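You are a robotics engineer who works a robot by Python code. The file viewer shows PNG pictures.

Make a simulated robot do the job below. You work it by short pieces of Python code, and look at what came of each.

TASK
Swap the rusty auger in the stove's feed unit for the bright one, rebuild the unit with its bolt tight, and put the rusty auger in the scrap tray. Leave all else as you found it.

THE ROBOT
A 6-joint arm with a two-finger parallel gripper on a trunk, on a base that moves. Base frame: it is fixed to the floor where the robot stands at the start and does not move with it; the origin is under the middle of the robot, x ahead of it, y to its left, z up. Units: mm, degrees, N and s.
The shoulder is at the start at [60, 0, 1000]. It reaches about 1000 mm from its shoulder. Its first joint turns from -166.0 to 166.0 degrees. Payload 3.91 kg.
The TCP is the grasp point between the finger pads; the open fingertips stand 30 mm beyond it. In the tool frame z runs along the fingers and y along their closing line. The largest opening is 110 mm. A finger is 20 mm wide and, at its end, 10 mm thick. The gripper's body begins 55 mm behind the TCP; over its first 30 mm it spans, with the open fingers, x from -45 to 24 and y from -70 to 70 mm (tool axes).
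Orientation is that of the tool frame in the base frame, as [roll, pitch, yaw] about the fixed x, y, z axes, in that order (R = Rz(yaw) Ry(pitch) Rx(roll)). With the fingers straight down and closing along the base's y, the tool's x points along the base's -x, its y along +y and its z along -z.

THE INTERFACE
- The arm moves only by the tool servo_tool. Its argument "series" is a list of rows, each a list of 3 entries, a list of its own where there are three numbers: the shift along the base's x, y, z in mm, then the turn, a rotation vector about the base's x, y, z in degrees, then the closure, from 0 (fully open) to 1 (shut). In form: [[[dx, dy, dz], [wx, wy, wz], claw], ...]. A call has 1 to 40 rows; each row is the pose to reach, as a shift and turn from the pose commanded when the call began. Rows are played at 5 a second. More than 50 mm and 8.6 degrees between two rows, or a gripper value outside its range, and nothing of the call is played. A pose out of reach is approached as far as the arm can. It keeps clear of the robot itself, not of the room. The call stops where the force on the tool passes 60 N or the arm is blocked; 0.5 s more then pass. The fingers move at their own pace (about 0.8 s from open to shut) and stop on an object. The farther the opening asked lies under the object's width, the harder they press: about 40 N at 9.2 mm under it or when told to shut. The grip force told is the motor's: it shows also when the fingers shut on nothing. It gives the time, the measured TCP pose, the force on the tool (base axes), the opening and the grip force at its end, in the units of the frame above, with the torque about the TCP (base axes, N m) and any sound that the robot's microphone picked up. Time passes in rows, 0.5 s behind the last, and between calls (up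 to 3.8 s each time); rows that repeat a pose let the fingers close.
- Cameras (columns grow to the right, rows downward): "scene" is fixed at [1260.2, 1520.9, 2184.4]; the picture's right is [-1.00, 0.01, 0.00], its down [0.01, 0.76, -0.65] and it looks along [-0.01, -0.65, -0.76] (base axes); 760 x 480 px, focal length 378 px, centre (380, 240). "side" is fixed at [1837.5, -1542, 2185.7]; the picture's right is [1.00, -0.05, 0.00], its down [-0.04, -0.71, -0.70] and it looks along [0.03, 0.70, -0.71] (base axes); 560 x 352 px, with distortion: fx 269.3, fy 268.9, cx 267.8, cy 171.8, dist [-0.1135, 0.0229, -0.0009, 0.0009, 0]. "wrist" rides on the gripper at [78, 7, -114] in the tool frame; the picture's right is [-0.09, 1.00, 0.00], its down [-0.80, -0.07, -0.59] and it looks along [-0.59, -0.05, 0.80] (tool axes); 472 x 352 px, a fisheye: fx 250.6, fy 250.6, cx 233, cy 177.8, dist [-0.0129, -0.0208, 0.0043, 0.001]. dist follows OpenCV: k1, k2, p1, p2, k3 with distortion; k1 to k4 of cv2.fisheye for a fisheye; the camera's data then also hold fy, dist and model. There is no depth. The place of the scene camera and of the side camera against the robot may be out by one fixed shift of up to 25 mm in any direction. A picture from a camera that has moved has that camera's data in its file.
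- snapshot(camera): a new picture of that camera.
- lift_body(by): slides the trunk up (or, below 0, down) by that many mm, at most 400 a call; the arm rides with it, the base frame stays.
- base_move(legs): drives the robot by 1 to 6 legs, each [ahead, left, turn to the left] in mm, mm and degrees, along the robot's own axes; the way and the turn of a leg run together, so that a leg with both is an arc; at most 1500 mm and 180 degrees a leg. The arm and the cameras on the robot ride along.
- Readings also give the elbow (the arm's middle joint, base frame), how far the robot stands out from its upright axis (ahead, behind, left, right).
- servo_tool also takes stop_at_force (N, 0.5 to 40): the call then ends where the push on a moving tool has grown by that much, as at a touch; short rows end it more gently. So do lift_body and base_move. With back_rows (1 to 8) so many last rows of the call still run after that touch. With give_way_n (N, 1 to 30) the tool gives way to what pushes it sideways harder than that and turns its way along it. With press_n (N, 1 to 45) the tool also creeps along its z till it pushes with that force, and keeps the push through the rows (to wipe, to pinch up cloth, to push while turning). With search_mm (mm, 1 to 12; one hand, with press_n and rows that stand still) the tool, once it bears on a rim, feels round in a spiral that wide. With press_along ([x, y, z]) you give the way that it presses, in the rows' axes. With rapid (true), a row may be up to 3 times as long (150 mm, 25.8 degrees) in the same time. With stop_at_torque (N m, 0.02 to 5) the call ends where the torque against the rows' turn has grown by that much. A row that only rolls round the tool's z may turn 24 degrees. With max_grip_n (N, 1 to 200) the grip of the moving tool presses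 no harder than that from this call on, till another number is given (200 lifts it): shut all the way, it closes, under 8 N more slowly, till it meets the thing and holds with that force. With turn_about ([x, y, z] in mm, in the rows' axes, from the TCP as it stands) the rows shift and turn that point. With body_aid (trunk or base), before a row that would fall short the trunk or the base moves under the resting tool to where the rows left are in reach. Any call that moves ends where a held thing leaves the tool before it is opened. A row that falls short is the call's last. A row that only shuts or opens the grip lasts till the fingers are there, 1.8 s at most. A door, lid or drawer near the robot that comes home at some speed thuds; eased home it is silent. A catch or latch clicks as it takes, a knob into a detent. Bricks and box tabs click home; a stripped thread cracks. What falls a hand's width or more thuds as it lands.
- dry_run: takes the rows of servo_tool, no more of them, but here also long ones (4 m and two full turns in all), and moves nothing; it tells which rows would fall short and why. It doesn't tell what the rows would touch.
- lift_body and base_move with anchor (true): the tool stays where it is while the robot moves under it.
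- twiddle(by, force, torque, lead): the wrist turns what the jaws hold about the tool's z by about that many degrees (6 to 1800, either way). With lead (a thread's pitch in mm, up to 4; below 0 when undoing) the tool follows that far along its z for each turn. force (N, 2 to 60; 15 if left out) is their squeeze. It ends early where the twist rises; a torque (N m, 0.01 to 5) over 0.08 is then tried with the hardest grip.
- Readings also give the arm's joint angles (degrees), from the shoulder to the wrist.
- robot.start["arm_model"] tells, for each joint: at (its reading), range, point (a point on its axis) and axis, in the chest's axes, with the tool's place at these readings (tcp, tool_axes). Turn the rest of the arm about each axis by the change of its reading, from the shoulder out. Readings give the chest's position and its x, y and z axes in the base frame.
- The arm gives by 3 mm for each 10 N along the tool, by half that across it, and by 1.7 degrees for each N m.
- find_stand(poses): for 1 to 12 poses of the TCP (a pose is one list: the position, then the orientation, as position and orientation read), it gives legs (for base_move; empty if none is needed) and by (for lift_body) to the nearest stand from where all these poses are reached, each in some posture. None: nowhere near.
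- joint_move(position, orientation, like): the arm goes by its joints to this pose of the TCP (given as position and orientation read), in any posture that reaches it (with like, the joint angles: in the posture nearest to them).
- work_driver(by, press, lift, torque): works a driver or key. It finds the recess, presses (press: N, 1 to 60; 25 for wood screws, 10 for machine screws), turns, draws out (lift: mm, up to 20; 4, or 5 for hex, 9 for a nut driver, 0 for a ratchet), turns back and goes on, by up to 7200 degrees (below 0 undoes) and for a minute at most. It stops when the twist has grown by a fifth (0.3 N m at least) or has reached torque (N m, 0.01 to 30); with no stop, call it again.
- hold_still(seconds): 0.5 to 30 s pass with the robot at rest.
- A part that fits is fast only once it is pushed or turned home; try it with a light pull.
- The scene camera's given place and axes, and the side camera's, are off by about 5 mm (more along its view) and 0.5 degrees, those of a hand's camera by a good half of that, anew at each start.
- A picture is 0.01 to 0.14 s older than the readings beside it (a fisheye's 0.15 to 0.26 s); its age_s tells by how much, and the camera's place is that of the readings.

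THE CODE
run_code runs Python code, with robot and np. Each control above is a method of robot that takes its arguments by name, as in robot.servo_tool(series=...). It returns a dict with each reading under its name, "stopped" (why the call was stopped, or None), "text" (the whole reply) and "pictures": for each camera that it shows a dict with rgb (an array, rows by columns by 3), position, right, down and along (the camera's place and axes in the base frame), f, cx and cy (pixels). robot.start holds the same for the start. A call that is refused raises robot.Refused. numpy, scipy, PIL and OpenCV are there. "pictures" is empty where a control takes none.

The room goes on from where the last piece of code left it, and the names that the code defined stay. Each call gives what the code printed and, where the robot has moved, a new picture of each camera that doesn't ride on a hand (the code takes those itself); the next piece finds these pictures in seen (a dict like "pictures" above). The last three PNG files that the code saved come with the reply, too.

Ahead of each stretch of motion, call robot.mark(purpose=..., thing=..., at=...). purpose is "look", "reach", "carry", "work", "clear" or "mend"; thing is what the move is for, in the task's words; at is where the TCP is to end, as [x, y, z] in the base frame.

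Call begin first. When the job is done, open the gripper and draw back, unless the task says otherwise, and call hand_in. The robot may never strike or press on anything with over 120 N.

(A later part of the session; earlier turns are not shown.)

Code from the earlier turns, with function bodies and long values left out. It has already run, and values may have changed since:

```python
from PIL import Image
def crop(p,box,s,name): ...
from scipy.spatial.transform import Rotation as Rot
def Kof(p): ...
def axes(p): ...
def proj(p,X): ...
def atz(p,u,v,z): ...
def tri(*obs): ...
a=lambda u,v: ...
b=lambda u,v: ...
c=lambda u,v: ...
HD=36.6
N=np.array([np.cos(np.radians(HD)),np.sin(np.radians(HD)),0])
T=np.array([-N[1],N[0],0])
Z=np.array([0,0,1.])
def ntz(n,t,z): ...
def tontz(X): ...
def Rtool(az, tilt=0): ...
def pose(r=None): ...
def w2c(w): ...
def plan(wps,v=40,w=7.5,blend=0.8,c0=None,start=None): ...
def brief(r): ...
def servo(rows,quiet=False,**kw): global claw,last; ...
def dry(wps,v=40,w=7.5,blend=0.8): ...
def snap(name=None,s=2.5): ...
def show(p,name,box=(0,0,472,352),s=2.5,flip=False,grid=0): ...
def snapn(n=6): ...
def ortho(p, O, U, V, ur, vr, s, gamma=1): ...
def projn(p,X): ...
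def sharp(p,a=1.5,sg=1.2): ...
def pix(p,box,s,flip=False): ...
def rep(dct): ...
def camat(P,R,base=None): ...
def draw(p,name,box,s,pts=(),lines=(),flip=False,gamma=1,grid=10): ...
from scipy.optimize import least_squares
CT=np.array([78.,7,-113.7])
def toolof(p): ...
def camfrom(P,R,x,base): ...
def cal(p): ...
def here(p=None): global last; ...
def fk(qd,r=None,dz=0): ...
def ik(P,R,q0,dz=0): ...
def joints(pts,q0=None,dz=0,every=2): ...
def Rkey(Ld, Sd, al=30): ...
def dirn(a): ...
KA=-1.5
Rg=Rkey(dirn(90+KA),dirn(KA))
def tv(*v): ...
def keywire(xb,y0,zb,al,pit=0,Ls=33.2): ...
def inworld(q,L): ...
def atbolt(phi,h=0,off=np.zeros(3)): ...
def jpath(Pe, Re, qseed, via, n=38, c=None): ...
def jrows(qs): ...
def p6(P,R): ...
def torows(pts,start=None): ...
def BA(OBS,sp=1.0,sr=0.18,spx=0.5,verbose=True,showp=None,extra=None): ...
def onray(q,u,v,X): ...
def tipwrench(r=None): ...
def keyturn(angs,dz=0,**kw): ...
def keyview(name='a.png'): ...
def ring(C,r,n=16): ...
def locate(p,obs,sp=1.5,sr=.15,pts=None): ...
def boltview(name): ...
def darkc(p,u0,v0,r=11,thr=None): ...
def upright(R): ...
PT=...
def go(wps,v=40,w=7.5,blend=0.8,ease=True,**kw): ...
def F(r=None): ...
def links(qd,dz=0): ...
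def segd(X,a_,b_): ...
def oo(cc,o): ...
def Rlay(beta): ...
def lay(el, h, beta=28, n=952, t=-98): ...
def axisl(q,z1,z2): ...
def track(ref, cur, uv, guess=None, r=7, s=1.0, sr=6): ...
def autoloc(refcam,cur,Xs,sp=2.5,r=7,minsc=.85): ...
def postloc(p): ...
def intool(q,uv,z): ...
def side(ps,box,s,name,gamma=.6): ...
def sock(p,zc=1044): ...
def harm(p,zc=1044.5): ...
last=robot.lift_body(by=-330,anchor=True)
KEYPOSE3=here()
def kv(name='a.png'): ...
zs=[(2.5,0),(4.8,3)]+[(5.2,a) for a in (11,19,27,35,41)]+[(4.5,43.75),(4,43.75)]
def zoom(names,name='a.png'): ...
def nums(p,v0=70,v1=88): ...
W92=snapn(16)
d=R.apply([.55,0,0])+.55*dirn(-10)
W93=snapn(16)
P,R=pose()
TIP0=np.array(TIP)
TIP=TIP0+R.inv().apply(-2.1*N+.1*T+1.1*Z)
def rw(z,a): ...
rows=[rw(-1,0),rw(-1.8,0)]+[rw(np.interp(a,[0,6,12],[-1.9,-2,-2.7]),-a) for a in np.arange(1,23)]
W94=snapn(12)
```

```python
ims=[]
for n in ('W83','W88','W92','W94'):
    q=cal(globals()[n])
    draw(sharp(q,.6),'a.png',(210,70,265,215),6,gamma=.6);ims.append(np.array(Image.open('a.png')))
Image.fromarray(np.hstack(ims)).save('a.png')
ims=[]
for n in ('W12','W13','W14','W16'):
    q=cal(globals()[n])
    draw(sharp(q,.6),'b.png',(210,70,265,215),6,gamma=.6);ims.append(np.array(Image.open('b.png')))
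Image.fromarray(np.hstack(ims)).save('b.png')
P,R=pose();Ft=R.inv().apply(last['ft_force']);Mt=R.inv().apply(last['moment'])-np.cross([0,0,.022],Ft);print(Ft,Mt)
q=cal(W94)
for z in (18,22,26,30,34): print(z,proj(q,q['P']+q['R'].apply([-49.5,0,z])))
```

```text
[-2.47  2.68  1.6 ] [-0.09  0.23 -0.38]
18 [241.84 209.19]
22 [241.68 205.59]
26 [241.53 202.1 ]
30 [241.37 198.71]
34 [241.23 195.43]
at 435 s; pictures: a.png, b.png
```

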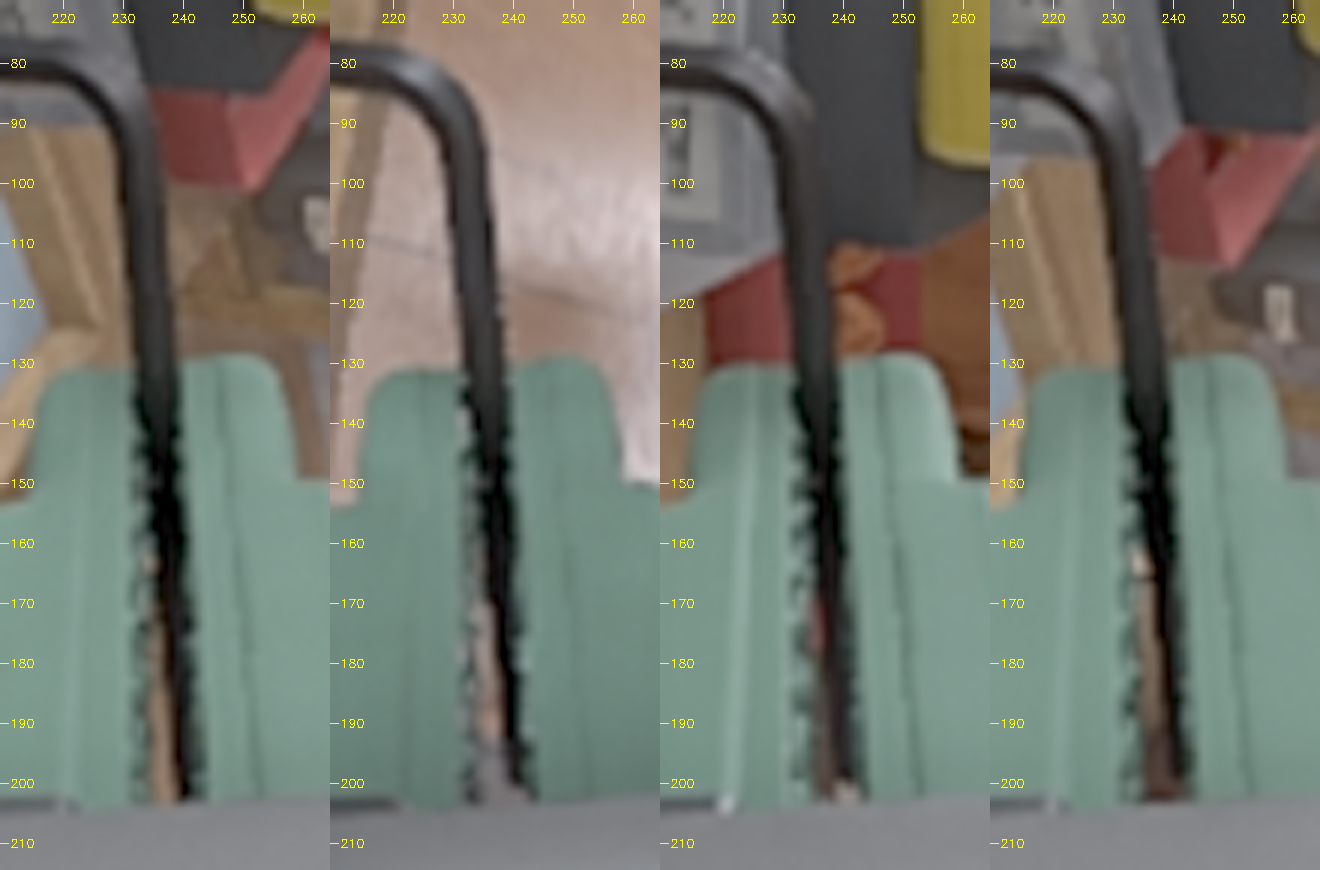

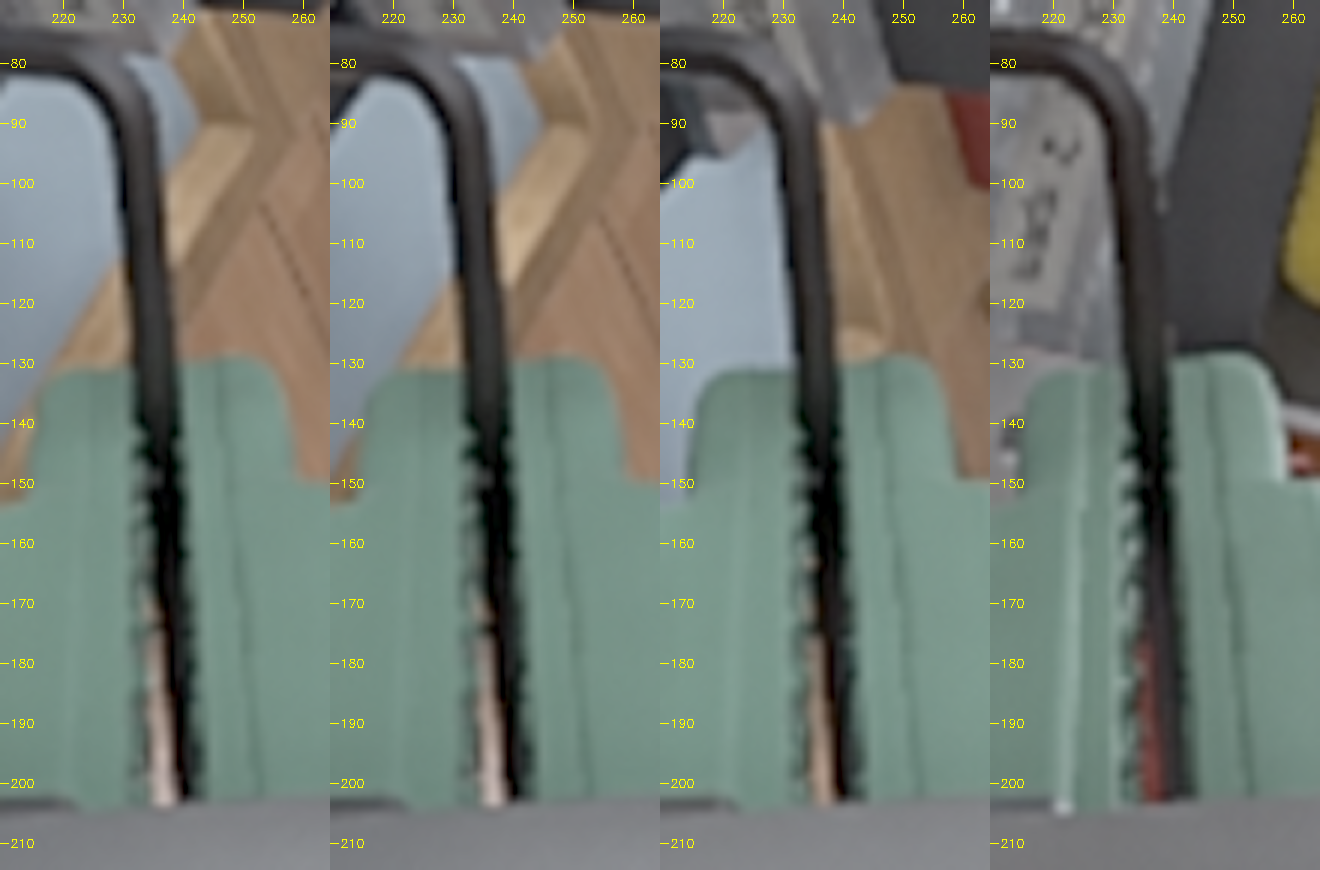

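```python
P,R=pose();ph=last['orientation'][2]-90-HD
rows=[]
for a in np.arange(1,17):
    s=min(a/10,1);d=-1.3*s*dirn(ph-a)-.7*min(a/3,1)*Z
    rows.append([d.round(2).tolist(),[0,0,float(-a)],1])
servo(rows,turn_about=R.apply(TIP).round(2).tolist(),stop_at_torque=0.45);tipwrench()
def gripw():
    P,R=pose();Ft=R.inv().apply(last['ft_force']);Mt=R.inv().apply(last['moment'])-np.cross([0,0,.024],Ft);print('  grip wrench',Ft,Mt)
gripw()
W95=kv('b.png')
def strip(names,name='a.png'):
    ims=[]
    for n in names:
        q=cal(globals()[n]);draw(sharp(q,.6),name,(210,70,265,215),6,gamma=.6);ims.append(np.array(Image.open(name)))
    Image.fromarray(np.hstack(ims)).save(name)
strip(['W92','W94','W95'])
```

```text
{'stopped': None, 'time_s': 438.6, 'position': [320.0, 432.8, 1085.0], 'orientation': [119.4, 0.9, 95.4], 'ft_force': [7.4, -4.3, 3.1], 'moment': [-0.33, -0.21, 0.29], 'grip_width': 4.1, 'gripper_force': 40.3, 'joint angles': [-44.7, -0.2, 0.0, 84.3, -45.2, 52.1, 143.0]}
  | joints allow a turn about the tool's z of: [20.0, -310.0]
  F ntz [ 3.38 -7.86  3.1 ] M about tip [-0.14  0.29  0.69] phi -31.2
  grip wrench [-5.03  6.05  4.58] [-0.04  0.2  -0.44]
[ 554.28  186.47 1041.91] [ 553.43  186.45 1042.04]
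at 439 s; pictures: scene, side, b.png, a.png
```

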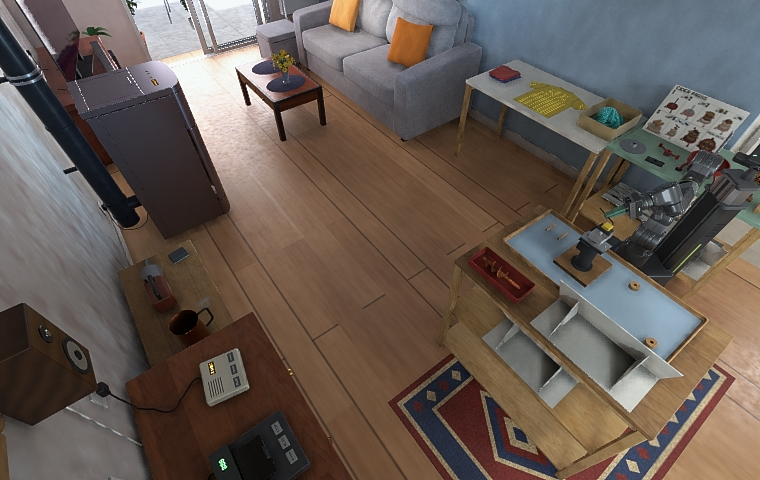

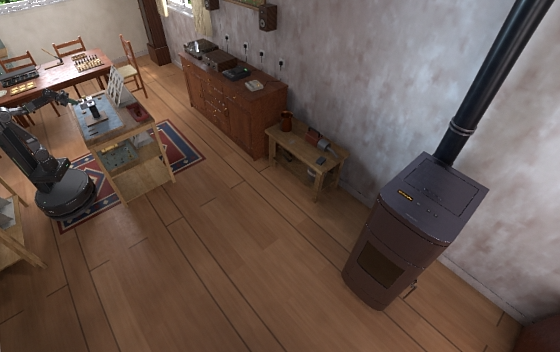

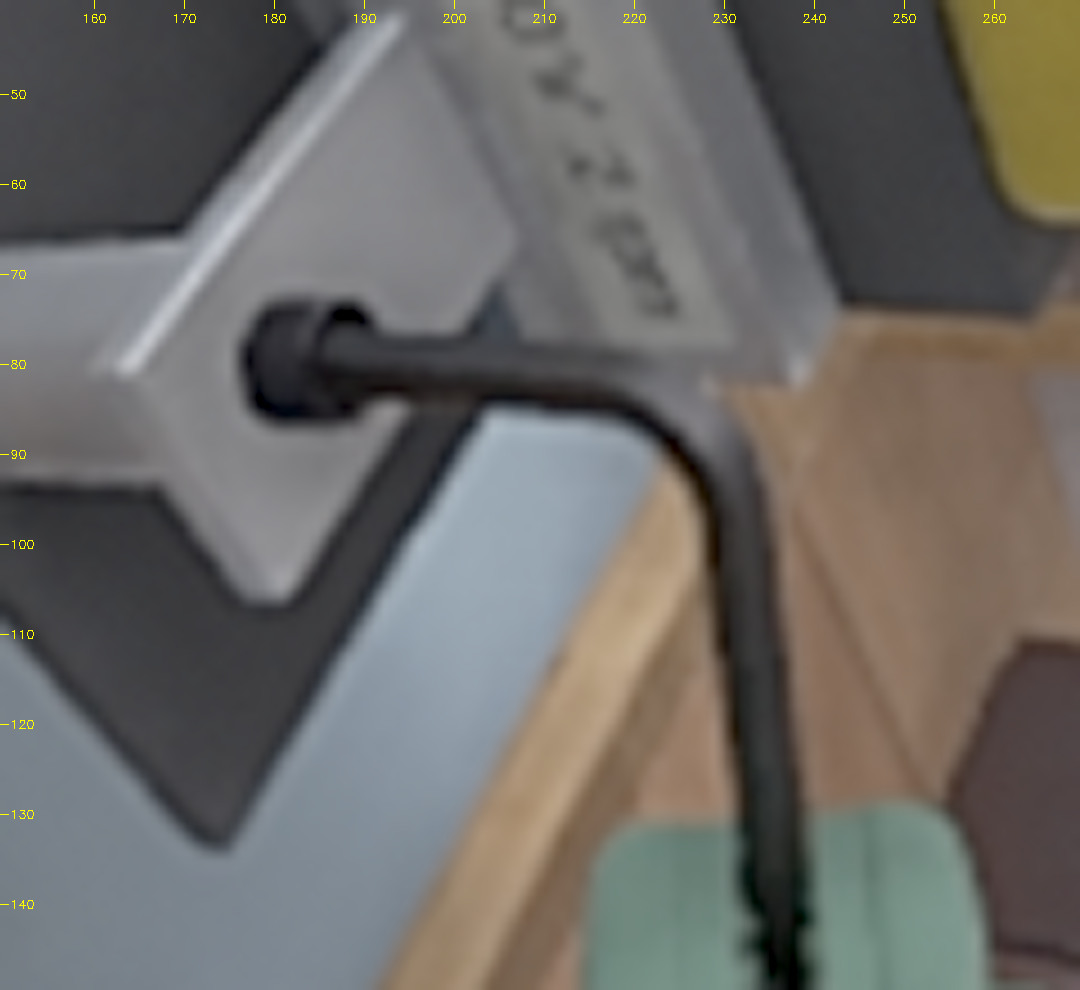

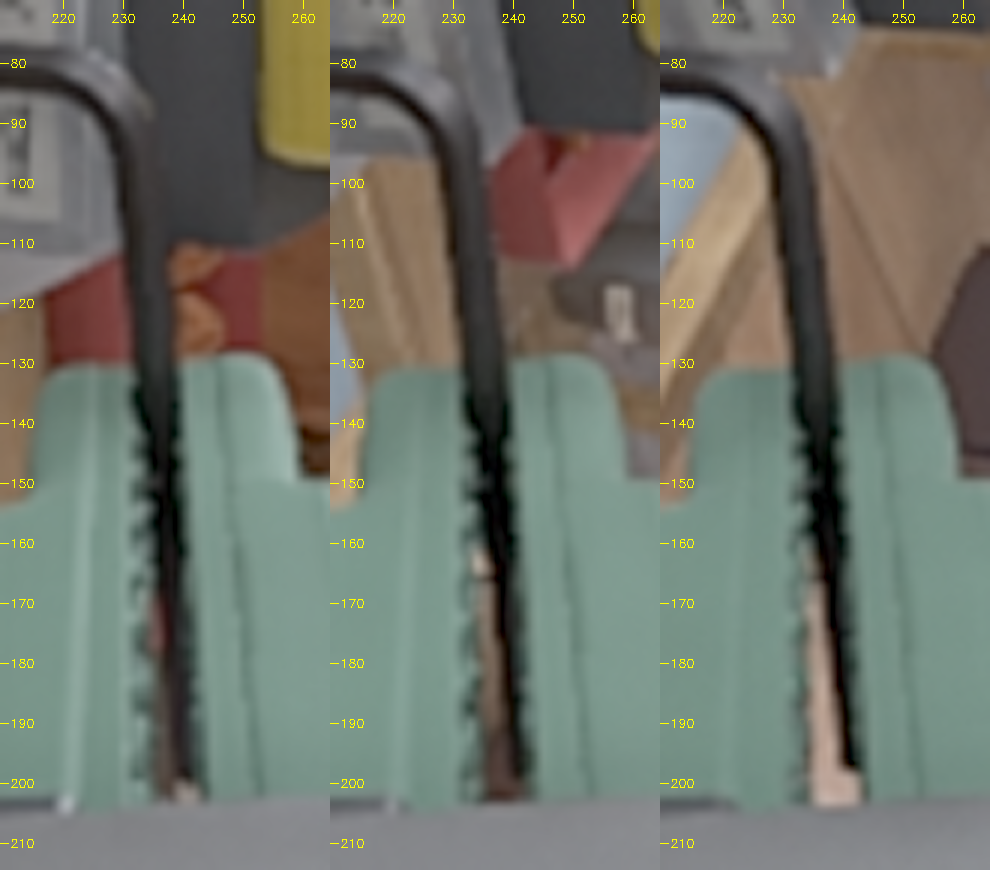

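```python
P,R=pose();ph=last['orientation'][2]-90-HD
rows=[]
for a in np.arange(1,21):
    s=min(a/16,1);d=-1.4*s*dirn(ph-a)-.4*min(a/3,1)*Z
    rows.append([d.round(2).tolist(),[0,0,float(-a)],1])
servo(rows,turn_about=R.apply(TIP).round(2).tolist(),stop_at_torque=0.4);tipwrench();gripw();print(last['text'])
W96=kv('b.png');strip(['W94','W95','W96'])
```

```text
{'stopped': None, 'time_s': 443.0, 'position': [303.5, 439.1, 1083.6], 'orientation': [118.8, 0.7, 75.3], 'ft_force': [9.6, -4.0, 6.5], 'moment': [-0.51, -0.21, 0.46], 'grip_width': 4.2, 'gripper_force': 39.7, 'joint angles': [-52.4, 4.8, 0.0, 81.5, -58.2, 72.4, 164.5]}
  | joints allow a turn about the tool's z of: [0.0, -330.0]
  F ntz [ 5.32 -8.94  6.5 ] M about tip [-0.25  0.67  0.96] phi -51.3
  grip wrench [-1.51 10.64  5.9 ] [-0.08  0.22 -0.61]
time_s: 443.0
position: [303.5, 439.1, 1083.6]
orientation: [118.8, 0.7, 75.3]
ft_force: [9.6, -4.0, 6.5]
moment: [-0.51, -0.21, 0.46]
grip_width: 4.2
gripper_force: 39.7
joint angles: [-52.4, 4.8, 0.0, 81.5, -58.2, 72.4, 164.5]
elbow: [-117.9, 224.2, 1149.2]
joints allow a turn about the tool's z of: [0.0, -330.0]
trunk travel left (down, up): [-132.0, 408.0]
robot x, y, heading: [-166.3, 234.7, -0.1]
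stands out: [506.0, 280.0, 334.0, 280.0]
chest position: [-168.4, 234.1, 721.8]
chest axes: [[1.0, 0.0007, -0.0009], [-0.0007, 1.0, 0.0], [0.0009, 0.0, 1.0]]
[ 552.92  188.78 1040.94] [ 552.23  186.06 1040.99]
at 443 s; pictures: scene, side, b.png, a.png
```

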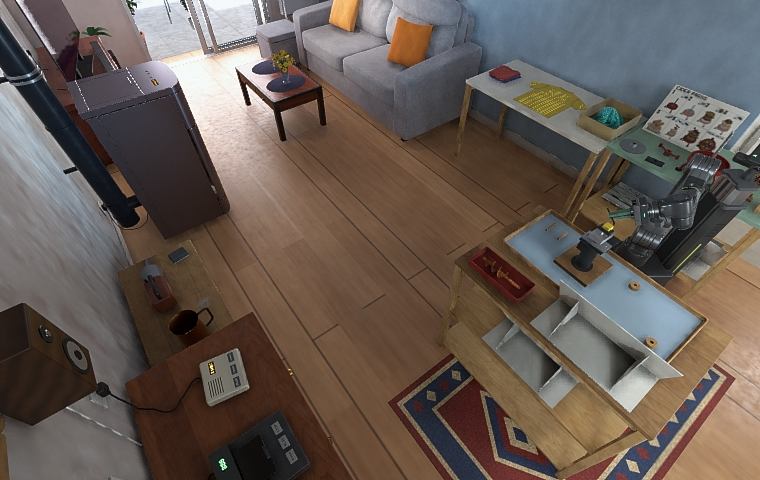

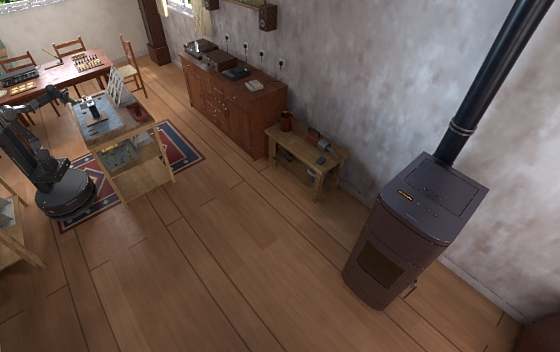

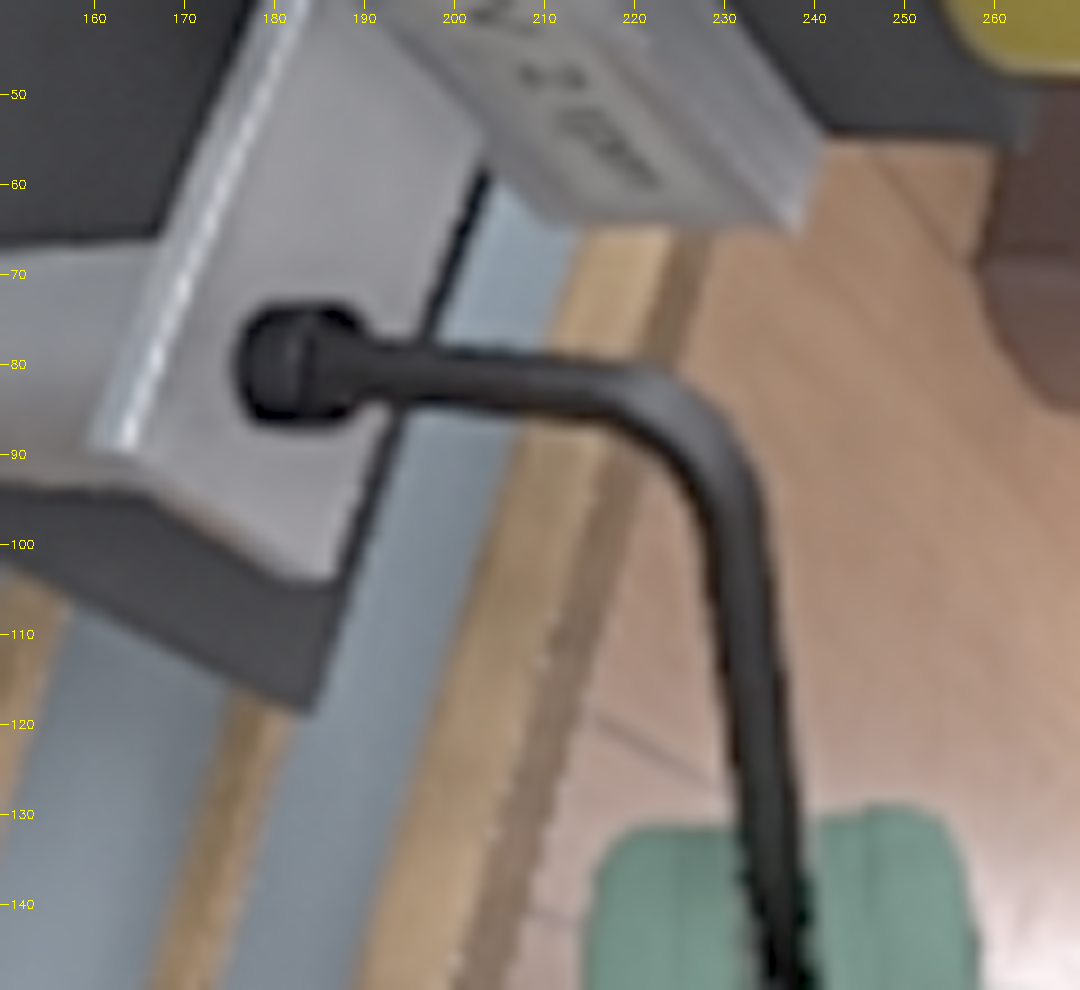

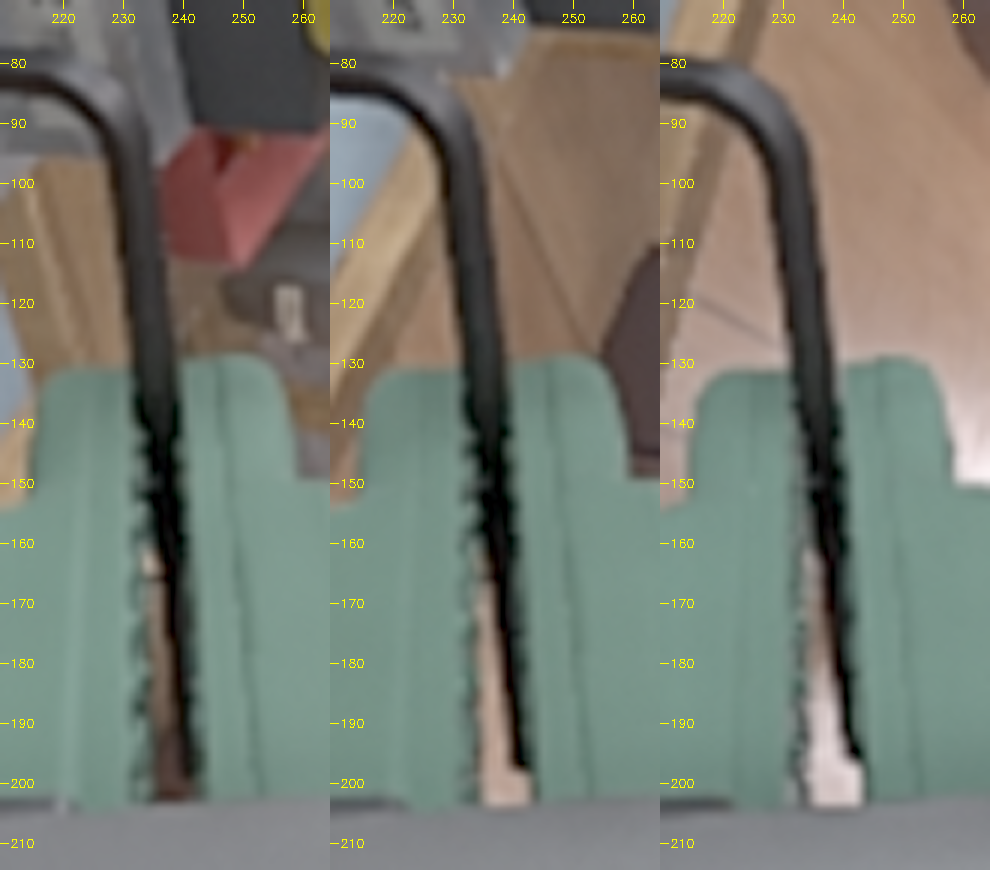

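```python
P,R=pose();ph=last['orientation'][2]-90-HD
robot.mark(purpose='carry',thing='hex key',at=np.round(KEYPOSE3[0],1).tolist())
a_=dirn(ph)
rows=[[(s*a_+z*Z).round(2).tolist(),[0,0,float(a)],1] for s,z,a in [(1.5,1,1.2),(3,2.5,2.5),(3.2,4.5,3),(3.2,8,3),(2.5,14,3),(2,18,3),(2,18.5,3)]]
servo(rows,turn_about=R.apply(TIP).round(2).tolist());tipwrench()
W97=snapn(16);q=cal(W97)
draw(sharp(q,.6),'a.png',(140,50,275,215),7,gamma=.6,lines=inworld(q,keywire(45.8,.3,24,33,pit=9)[0]))
draw(sharp(q,.6),'b.png',(140,50,275,215),7,gamma=.6)
print(KEYPOSE3,tontz(KEYPOSE3[0]),KEYPOSE3[1].as_euler('xyz',degrees=True),Rg.as_euler('xyz',degrees=True))
print({n:tontz(PT[n]) for n in('r1a','r1b','r2top','r2bot','rest1','rest1f','rest2','keytip','keyend')})
```

```text
{'stopped': None, 'time_s': 444.6, 'position': [303.2, 439.2, 1101.4], 'orientation': [119.4, 0.4, 77.4], 'ft_force': [-0.3, -0.6, -0.1], 'moment': [-0.01, -0.02, 0.07], 'grip_width': 4.1, 'gripper_force': 40.5, 'joint angles': [-51.8, 4.3, 0.0, 78.7, -55.9, 71.9, 160.3]}
  | joints allow a turn about the tool's z of: [10.0, -330.0]
  F ntz [-0.6 -0.3 -0.1] M about tip [-0.01 -0.04  0.07] phi -49.2
(array([407.53, 311.94, 880.02]), Rotation.from_matrix(array([[ 0.58, -0.71,  0.41],
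                            [-0.82, -0.5 ,  0.29],
                            [-0.01, -0.5 , -0.87]]))) [513.16   7.45 880.02] [-149.94    0.37  -54.88] [-150.     0.   -54.9]
{'r1a': array([502.83, -40.61, 857.2 ]), 'r1b': array([502.9 , -32.49, 857.38]), 'r2top': array([573.71,  27.01, 856.81]), 'r2bot': array([573.86,  26.97, 845.67]), 'rest1': array([573.02, -37.6 , 855.96]), 'rest1f': array([502.94, -36.55, 856.97]), 'rest2': array([574.42,  31.41, 856.52]), 'keytip': array([555.6 , -38.41, 860.69]), 'keyend': array([525.03,  55.5 , 859.67])}
at 445 s; pictures: scene, side, a.png, b.png
```

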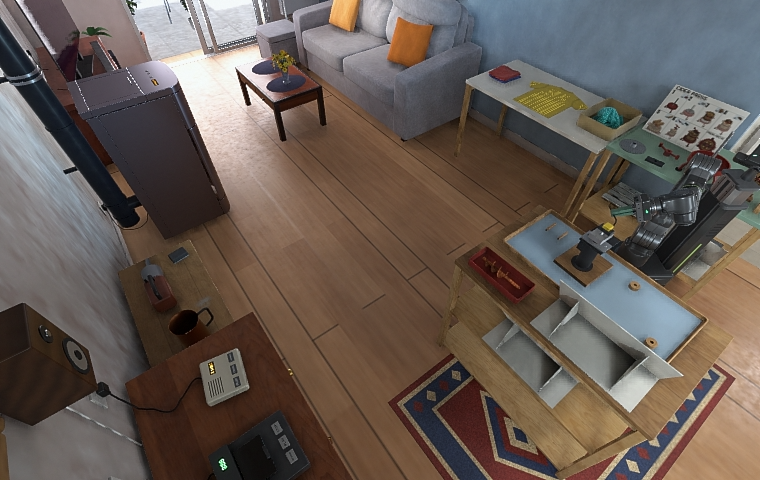

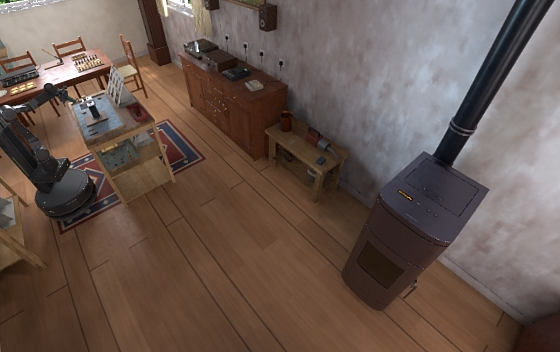

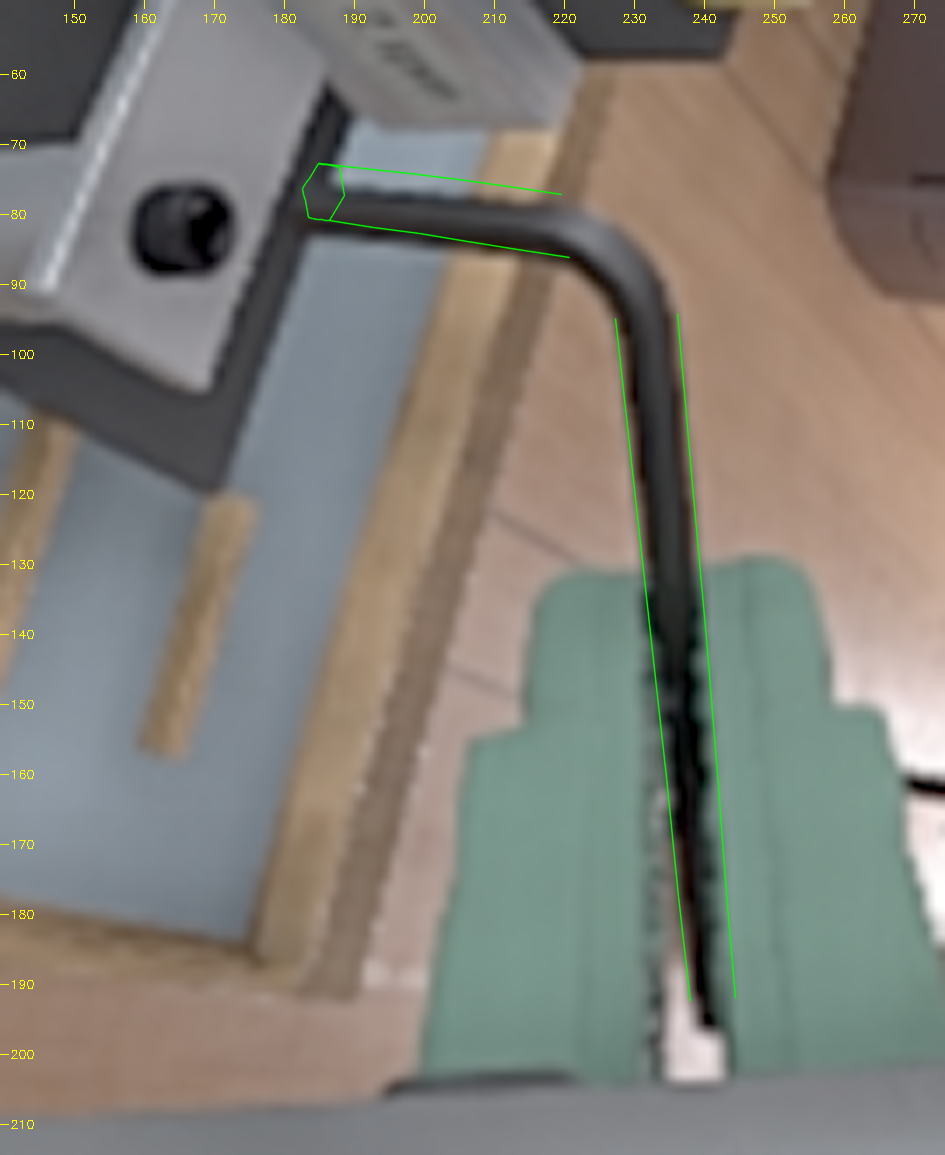

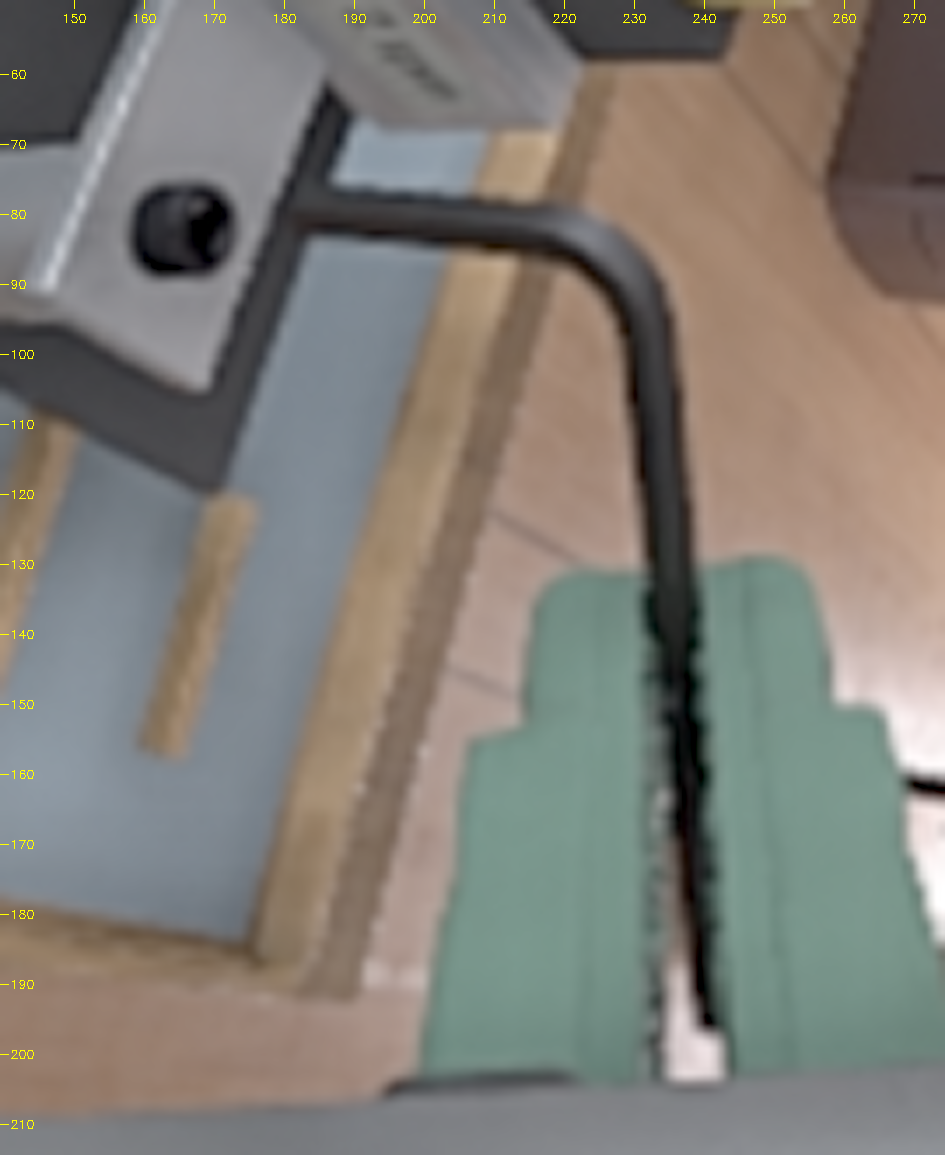

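```python
def kpts(xb,zb,al,pit,y0=.3):
    S=np.array([0,-np.cos(np.radians(al)),np.sin(np.radians(al))]);b=np.array([xb,y0,zb]);D=Rot.from_euler('y',pit,degrees=True);o=np.array([0,0,zb])
    return [o+D.apply(v-o) for v in (b+33.2*S,b+9*S,b-[94.5,0,0])]
def kobs(x):
    t_,m_,e_=[np.ravel(proj(q,q['P']+q['R'].apply(v))) for v in kpts(*x)]
    sl=(m_[1]-t_[1])/(m_[0]-t_[0]);return np.array([t_[0],t_[1]+sl*(200-t_[0]),sl,e_[1]])
o0=kobs([45.5,21.6,30,0]);print(o0)
s=least_squares(lambda x:np.r_[(kobs(x)-[183.5,80.6+.3,.09+.01,196])/[.7,.3,.012,.7],(x[2]-31)/3],[45.5,24,31,7]);print(s.x,kobs(s.x))
xb,zb,al,pit=s.x
Rk=Rkey(dirn(90+KA),dirn(KA),al)*Rot.from_euler('y',-pit,degrees=True)
Pk=KEYPOSE3[0]+Rg.apply([45.5-xb,0,21.6])-Rk.apply([0,0,zb])
print(tontz(Pk),[tontz(Pk+Rk.apply(v)) for v in kpts(*s.x)],[tontz(Pk+Rk.apply([x,y,30])) for x in(-10,10) for y in(-15,15)])
pts=jpath(Pk+12*Z,Rk,[-11,15,0,85,15,52,-120],[(.15,ntz(497,140,1120)),(.4,ntz(495,60,1120)),(.7,ntz(497,10,1025))],n=34)
joints(pts,every=3);rows=torows(pts);print(robot.dry_run(series=rows)['text'])
# clearance of key, fingers, body and camera from the unit's boxes
boxes=[((580,657),(157,214),(1009,1060)),((588,657),(150,221),(1060,1094)),((540,669),(132,238),(995,1010)),((541,580),(174,199),(1009,1046)),((560,650),(150,222),(845,1000)),((520,690),(101,271),(840,870))]
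body=kpts(*s.x)+[np.array([x,y,z]) for x in(-10,10) for y in(-14,14) for z in(30,0)]+[np.array([x,y,z]) for x in(-45,24) for y in(-70,0,70) for z in(-55,-85,-140)]+[np.array(CT)]
def bd(p): return min(np.linalg.norm([max(lo-c,0,c-hi) for c,(lo,hi) in zip(p,b)]) for b in boxes)
print([round(min(bd(tontz(p+r.apply(v))) for v in body)) for p,r,_ in pts])
print(np.round([np.linalg.norm(np.subtract(rows[i+1][0],rows[i][0])) for i in range(len(rows)-1)]))
```

```text
[185.87  79.92   0.02 205.44]
[45.15 24.45 28.82  9.16] [183.56  80.89   0.1  196.04]
[512.21   3.23 882.47] [array([555.69, -39.18, 861.17]), array([531.5 , -38.55, 861.17]), array([524.98,  56.16, 861.17])] [array([539.24,  17.17, 865.14]), array([512.97,  17.86, 850.68]), array([540.26,  -2.61, 862.35]), array([513.98,  -1.92, 847.89])]
[-49.11   4.37   0.    77.95 -54.21  70.15 158.13] [  -4.7    20.58    0.     68.58   23.96   71.89 -126.22] 1.4414166243701864e-10
turn 232.94390651524992
0 [ 504.  169. 1104.] [-49.   5.  77. -53.  71. 153.] 0.0
3 [ 499.  150. 1118.] [-45.   6.  69. -45.  76. 125.] 0.0
6 [ 495.  127. 1120.] [-41.   7.  64. -38.  80.  97.] 0.0
9 [ 494.   95. 1120.] [-34.  10.  58. -30.  84.  69.] 0.0
12 [ 495.   65. 1120.] [-28.  13.  51. -22.  88.  42.] 0.0
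15 [ 495.   45. 1112.] [-23.  15.  47. -15.  92.  17.] 0.0
18 [ 494.   26. 1082.] [-19.  16.  48.  -8.  91.  -7.] 0.0
21 [ 495.   13. 1044.] [-15.  17.  52.  -2.  89. -31.] 0.0
24 [ 499.    8. 1009.] [-12.  18.  55.   5.  86. -54.] 0.0
27 [504.   5. 972.] [ -9.  19.  59.  11.  82. -79.] 0.0
30 [509.   3. 931.] [  -7.   20.   64.   18.   77. -104.] 0.0
33 [512.   3. 894.] [  -5.   21.   69.   24.   72. -126.] 0.0
every row is in reach
[14, 14, 18, 24, 33, 43, 50, 59, 69, 81, 88, 90, 91, 95, 98, 102, 95, 89, 85, 84, 87, 93, 86, 81, 80, 82, 87, 96, 89, 76, 64, 54, 47, 45]
[ 8.  8.  8.  8.  8.  9. 10. 11. 11. 11. 10.  9.  7.  7.  9. 10. 12. 13. 13. 14. 13. 13. 12. 12. 12. 13. 13. 13. 14. 14. 14. 15.  7.]
at 445 s; pictures: scene, side
```

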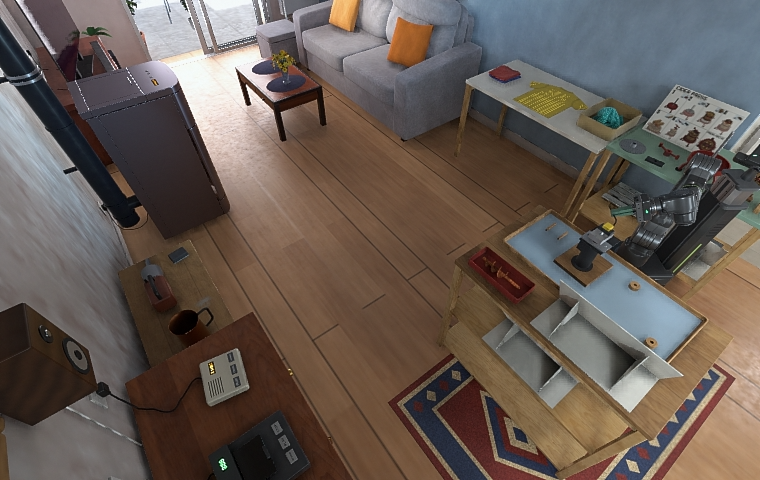

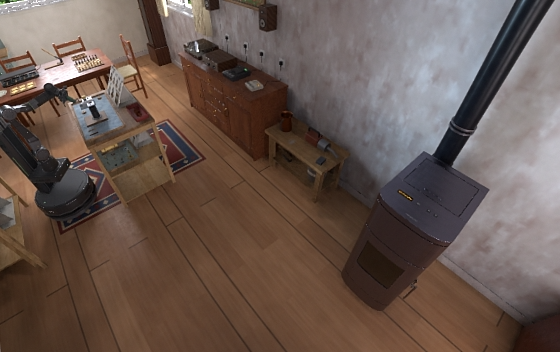

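```python
Rk=Rkey(dirn(90+KA),dirn(KA),28)*Rot.from_euler('y',-8,degrees=True)
Pk=KEYPOSE3[0]+Rg.apply([45.5-xb,0,21.6])-Rk.apply([0,0,zb])+1.0*T
robot.mark(purpose='carry',thing='hex key',at=Pk.round(1).tolist())
pts=jpath(Pk+11*Z,Rk,[-11,15,0,85,15,52,-120],[(.15,ntz(497,140,1120)),(.4,ntz(495,60,1115)),(.7,ntz(497,10,1020))],n=31)
pts.append((Pk+9.5*Z,Rk,1))
rows=torows(pts);t_=robot.dry_run(series=rows)['text'];print(t_)
if 'every row' in t_:
    servo(rows)
    W98=snapn(8);q=cal(W98)
    print([tontz(q['P']+q['R'].apply(v)) for v in kpts(*s.x)])
    draw(sharp(q,.6),'a.png',(130,20,320,215),6,pts=[PT[n] for n in('r1a','r1b','r2top','rest1','keytip','keyend')]+[q['P']+q['R'].apply(v)-10.5*Z for v in kpts(*s.x)],gamma=.6)
```

```text
[-49.11   4.37   0.    77.95 -54.21  70.15 158.13] [  -5.55   20.41    0.     68.9    22.22   71.41 -124.87] 3.37874268181185e-11
turn 232.3396343500696
every row is in reach
{'stopped': None, 'time_s': 451.9, 'position': [409.6, 309.4, 893.6], 'orientation': [-151.5, 6.7, -51.6], 'ft_force': [0.0, 0.0, -0.3], 'moment': [0.04, 0.03, -0.02], 'grip_width': 4.1, 'gripper_force': 39.9, 'joint angles': [-7.4, 18.7, 0.0, 71.2, 20.9, 69.2, -123.3]}
  | joints allow a turn about the tool's z of: [290.0, -50.0]
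[array([557.26, -40.03, 872.31]), array([533.09, -38.98, 872.54]), array([528.17,  55.8 , 870.32])]
at 452 s; pictures: scene, side, a.png
```

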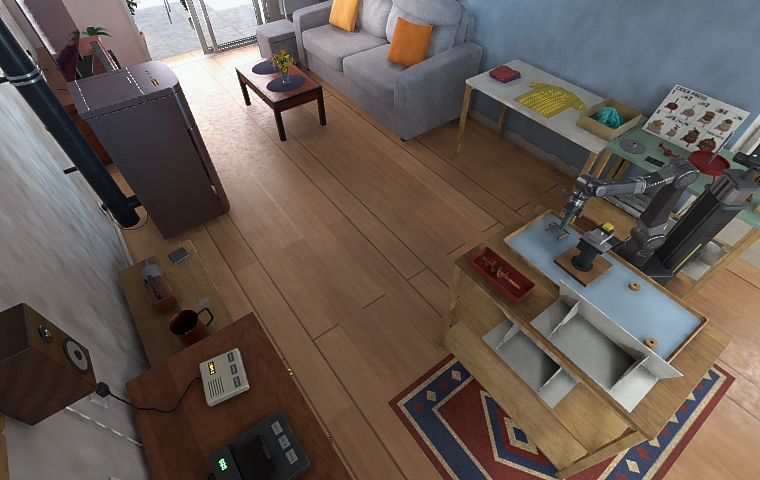

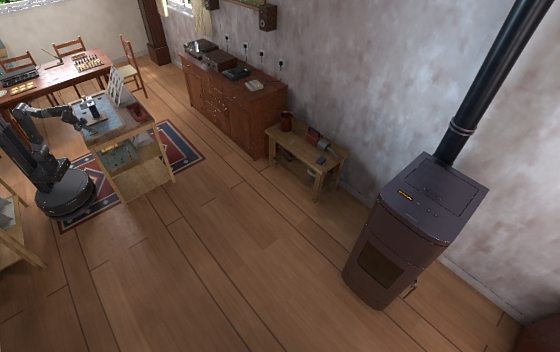

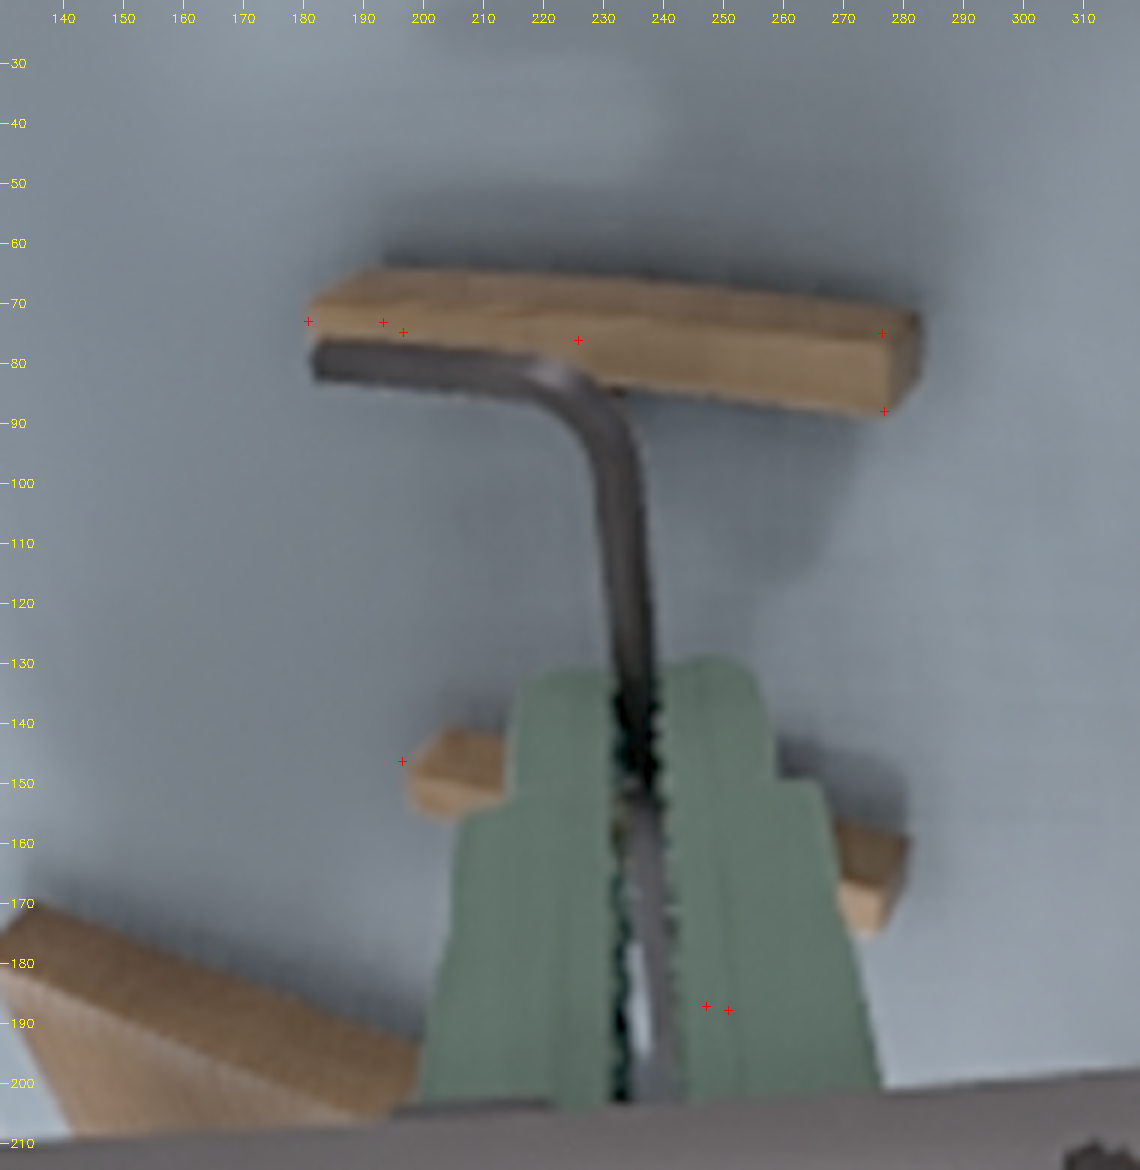

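```python
d=2.6*T-1.0*N
rows=[[(d*min(z/6,1)-z*Z).round(2).tolist(),[0,0,0],1] for z in [3,6,8,9.2,10.2,11,11.8,12.6,13.4,14.2,15]]
servo(rows,stop_at_force=2);gripw()
W99=snapn(8);q=cal(W99);P,R=pose()
print([tontz(P+R.apply(v)) for v in kpts(*s.x)],[tontz(P+R.apply([x,14.5,30])) for x in(-10,10)])
draw(sharp(q,.6),'a.png',(130,20,320,215),6,gamma=.6)
```

```text
{'stopped': "stopped in row 10: the force on the tool changed by as much as was asked; the commanded pose now lies on the row's line, as far along as the tool got", 'time_s': 454.4, 'position': [406.8, 311.5, 880.7], 'orientation': [-151.5, 6.8, -51.5], 'ft_force': [-0.8, -0.5, 1.6], 'moment': [0.07, 0.01, 0.02], 'grip_width': 4.1, 'gripper_force': 39.8, 'joint angles': [-7.6, 18.7, 0.0, 73.2, 21.2, 67.3, -123.9]}
  | joints allow a turn about the tool's z of: [290.0, -40.0] | stopped in row 10: the force on the tool changed by as much as was asked; the commanded pose now lies on the row's line, as far along as the tool got
  grip wrench [-0.3   0.07 -1.83] [ 0.03 -0.06  0.01]
[array([554.86, -36.05, 859.9 ]), array([530.68, -35.01, 860.13]), array([525.74,  59.77, 858.13])] [array([513.42,  21.45, 848.83]), array([514.08,   1.6 , 846.47])]
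at 454 s; pictures: scene, side, a.png
```

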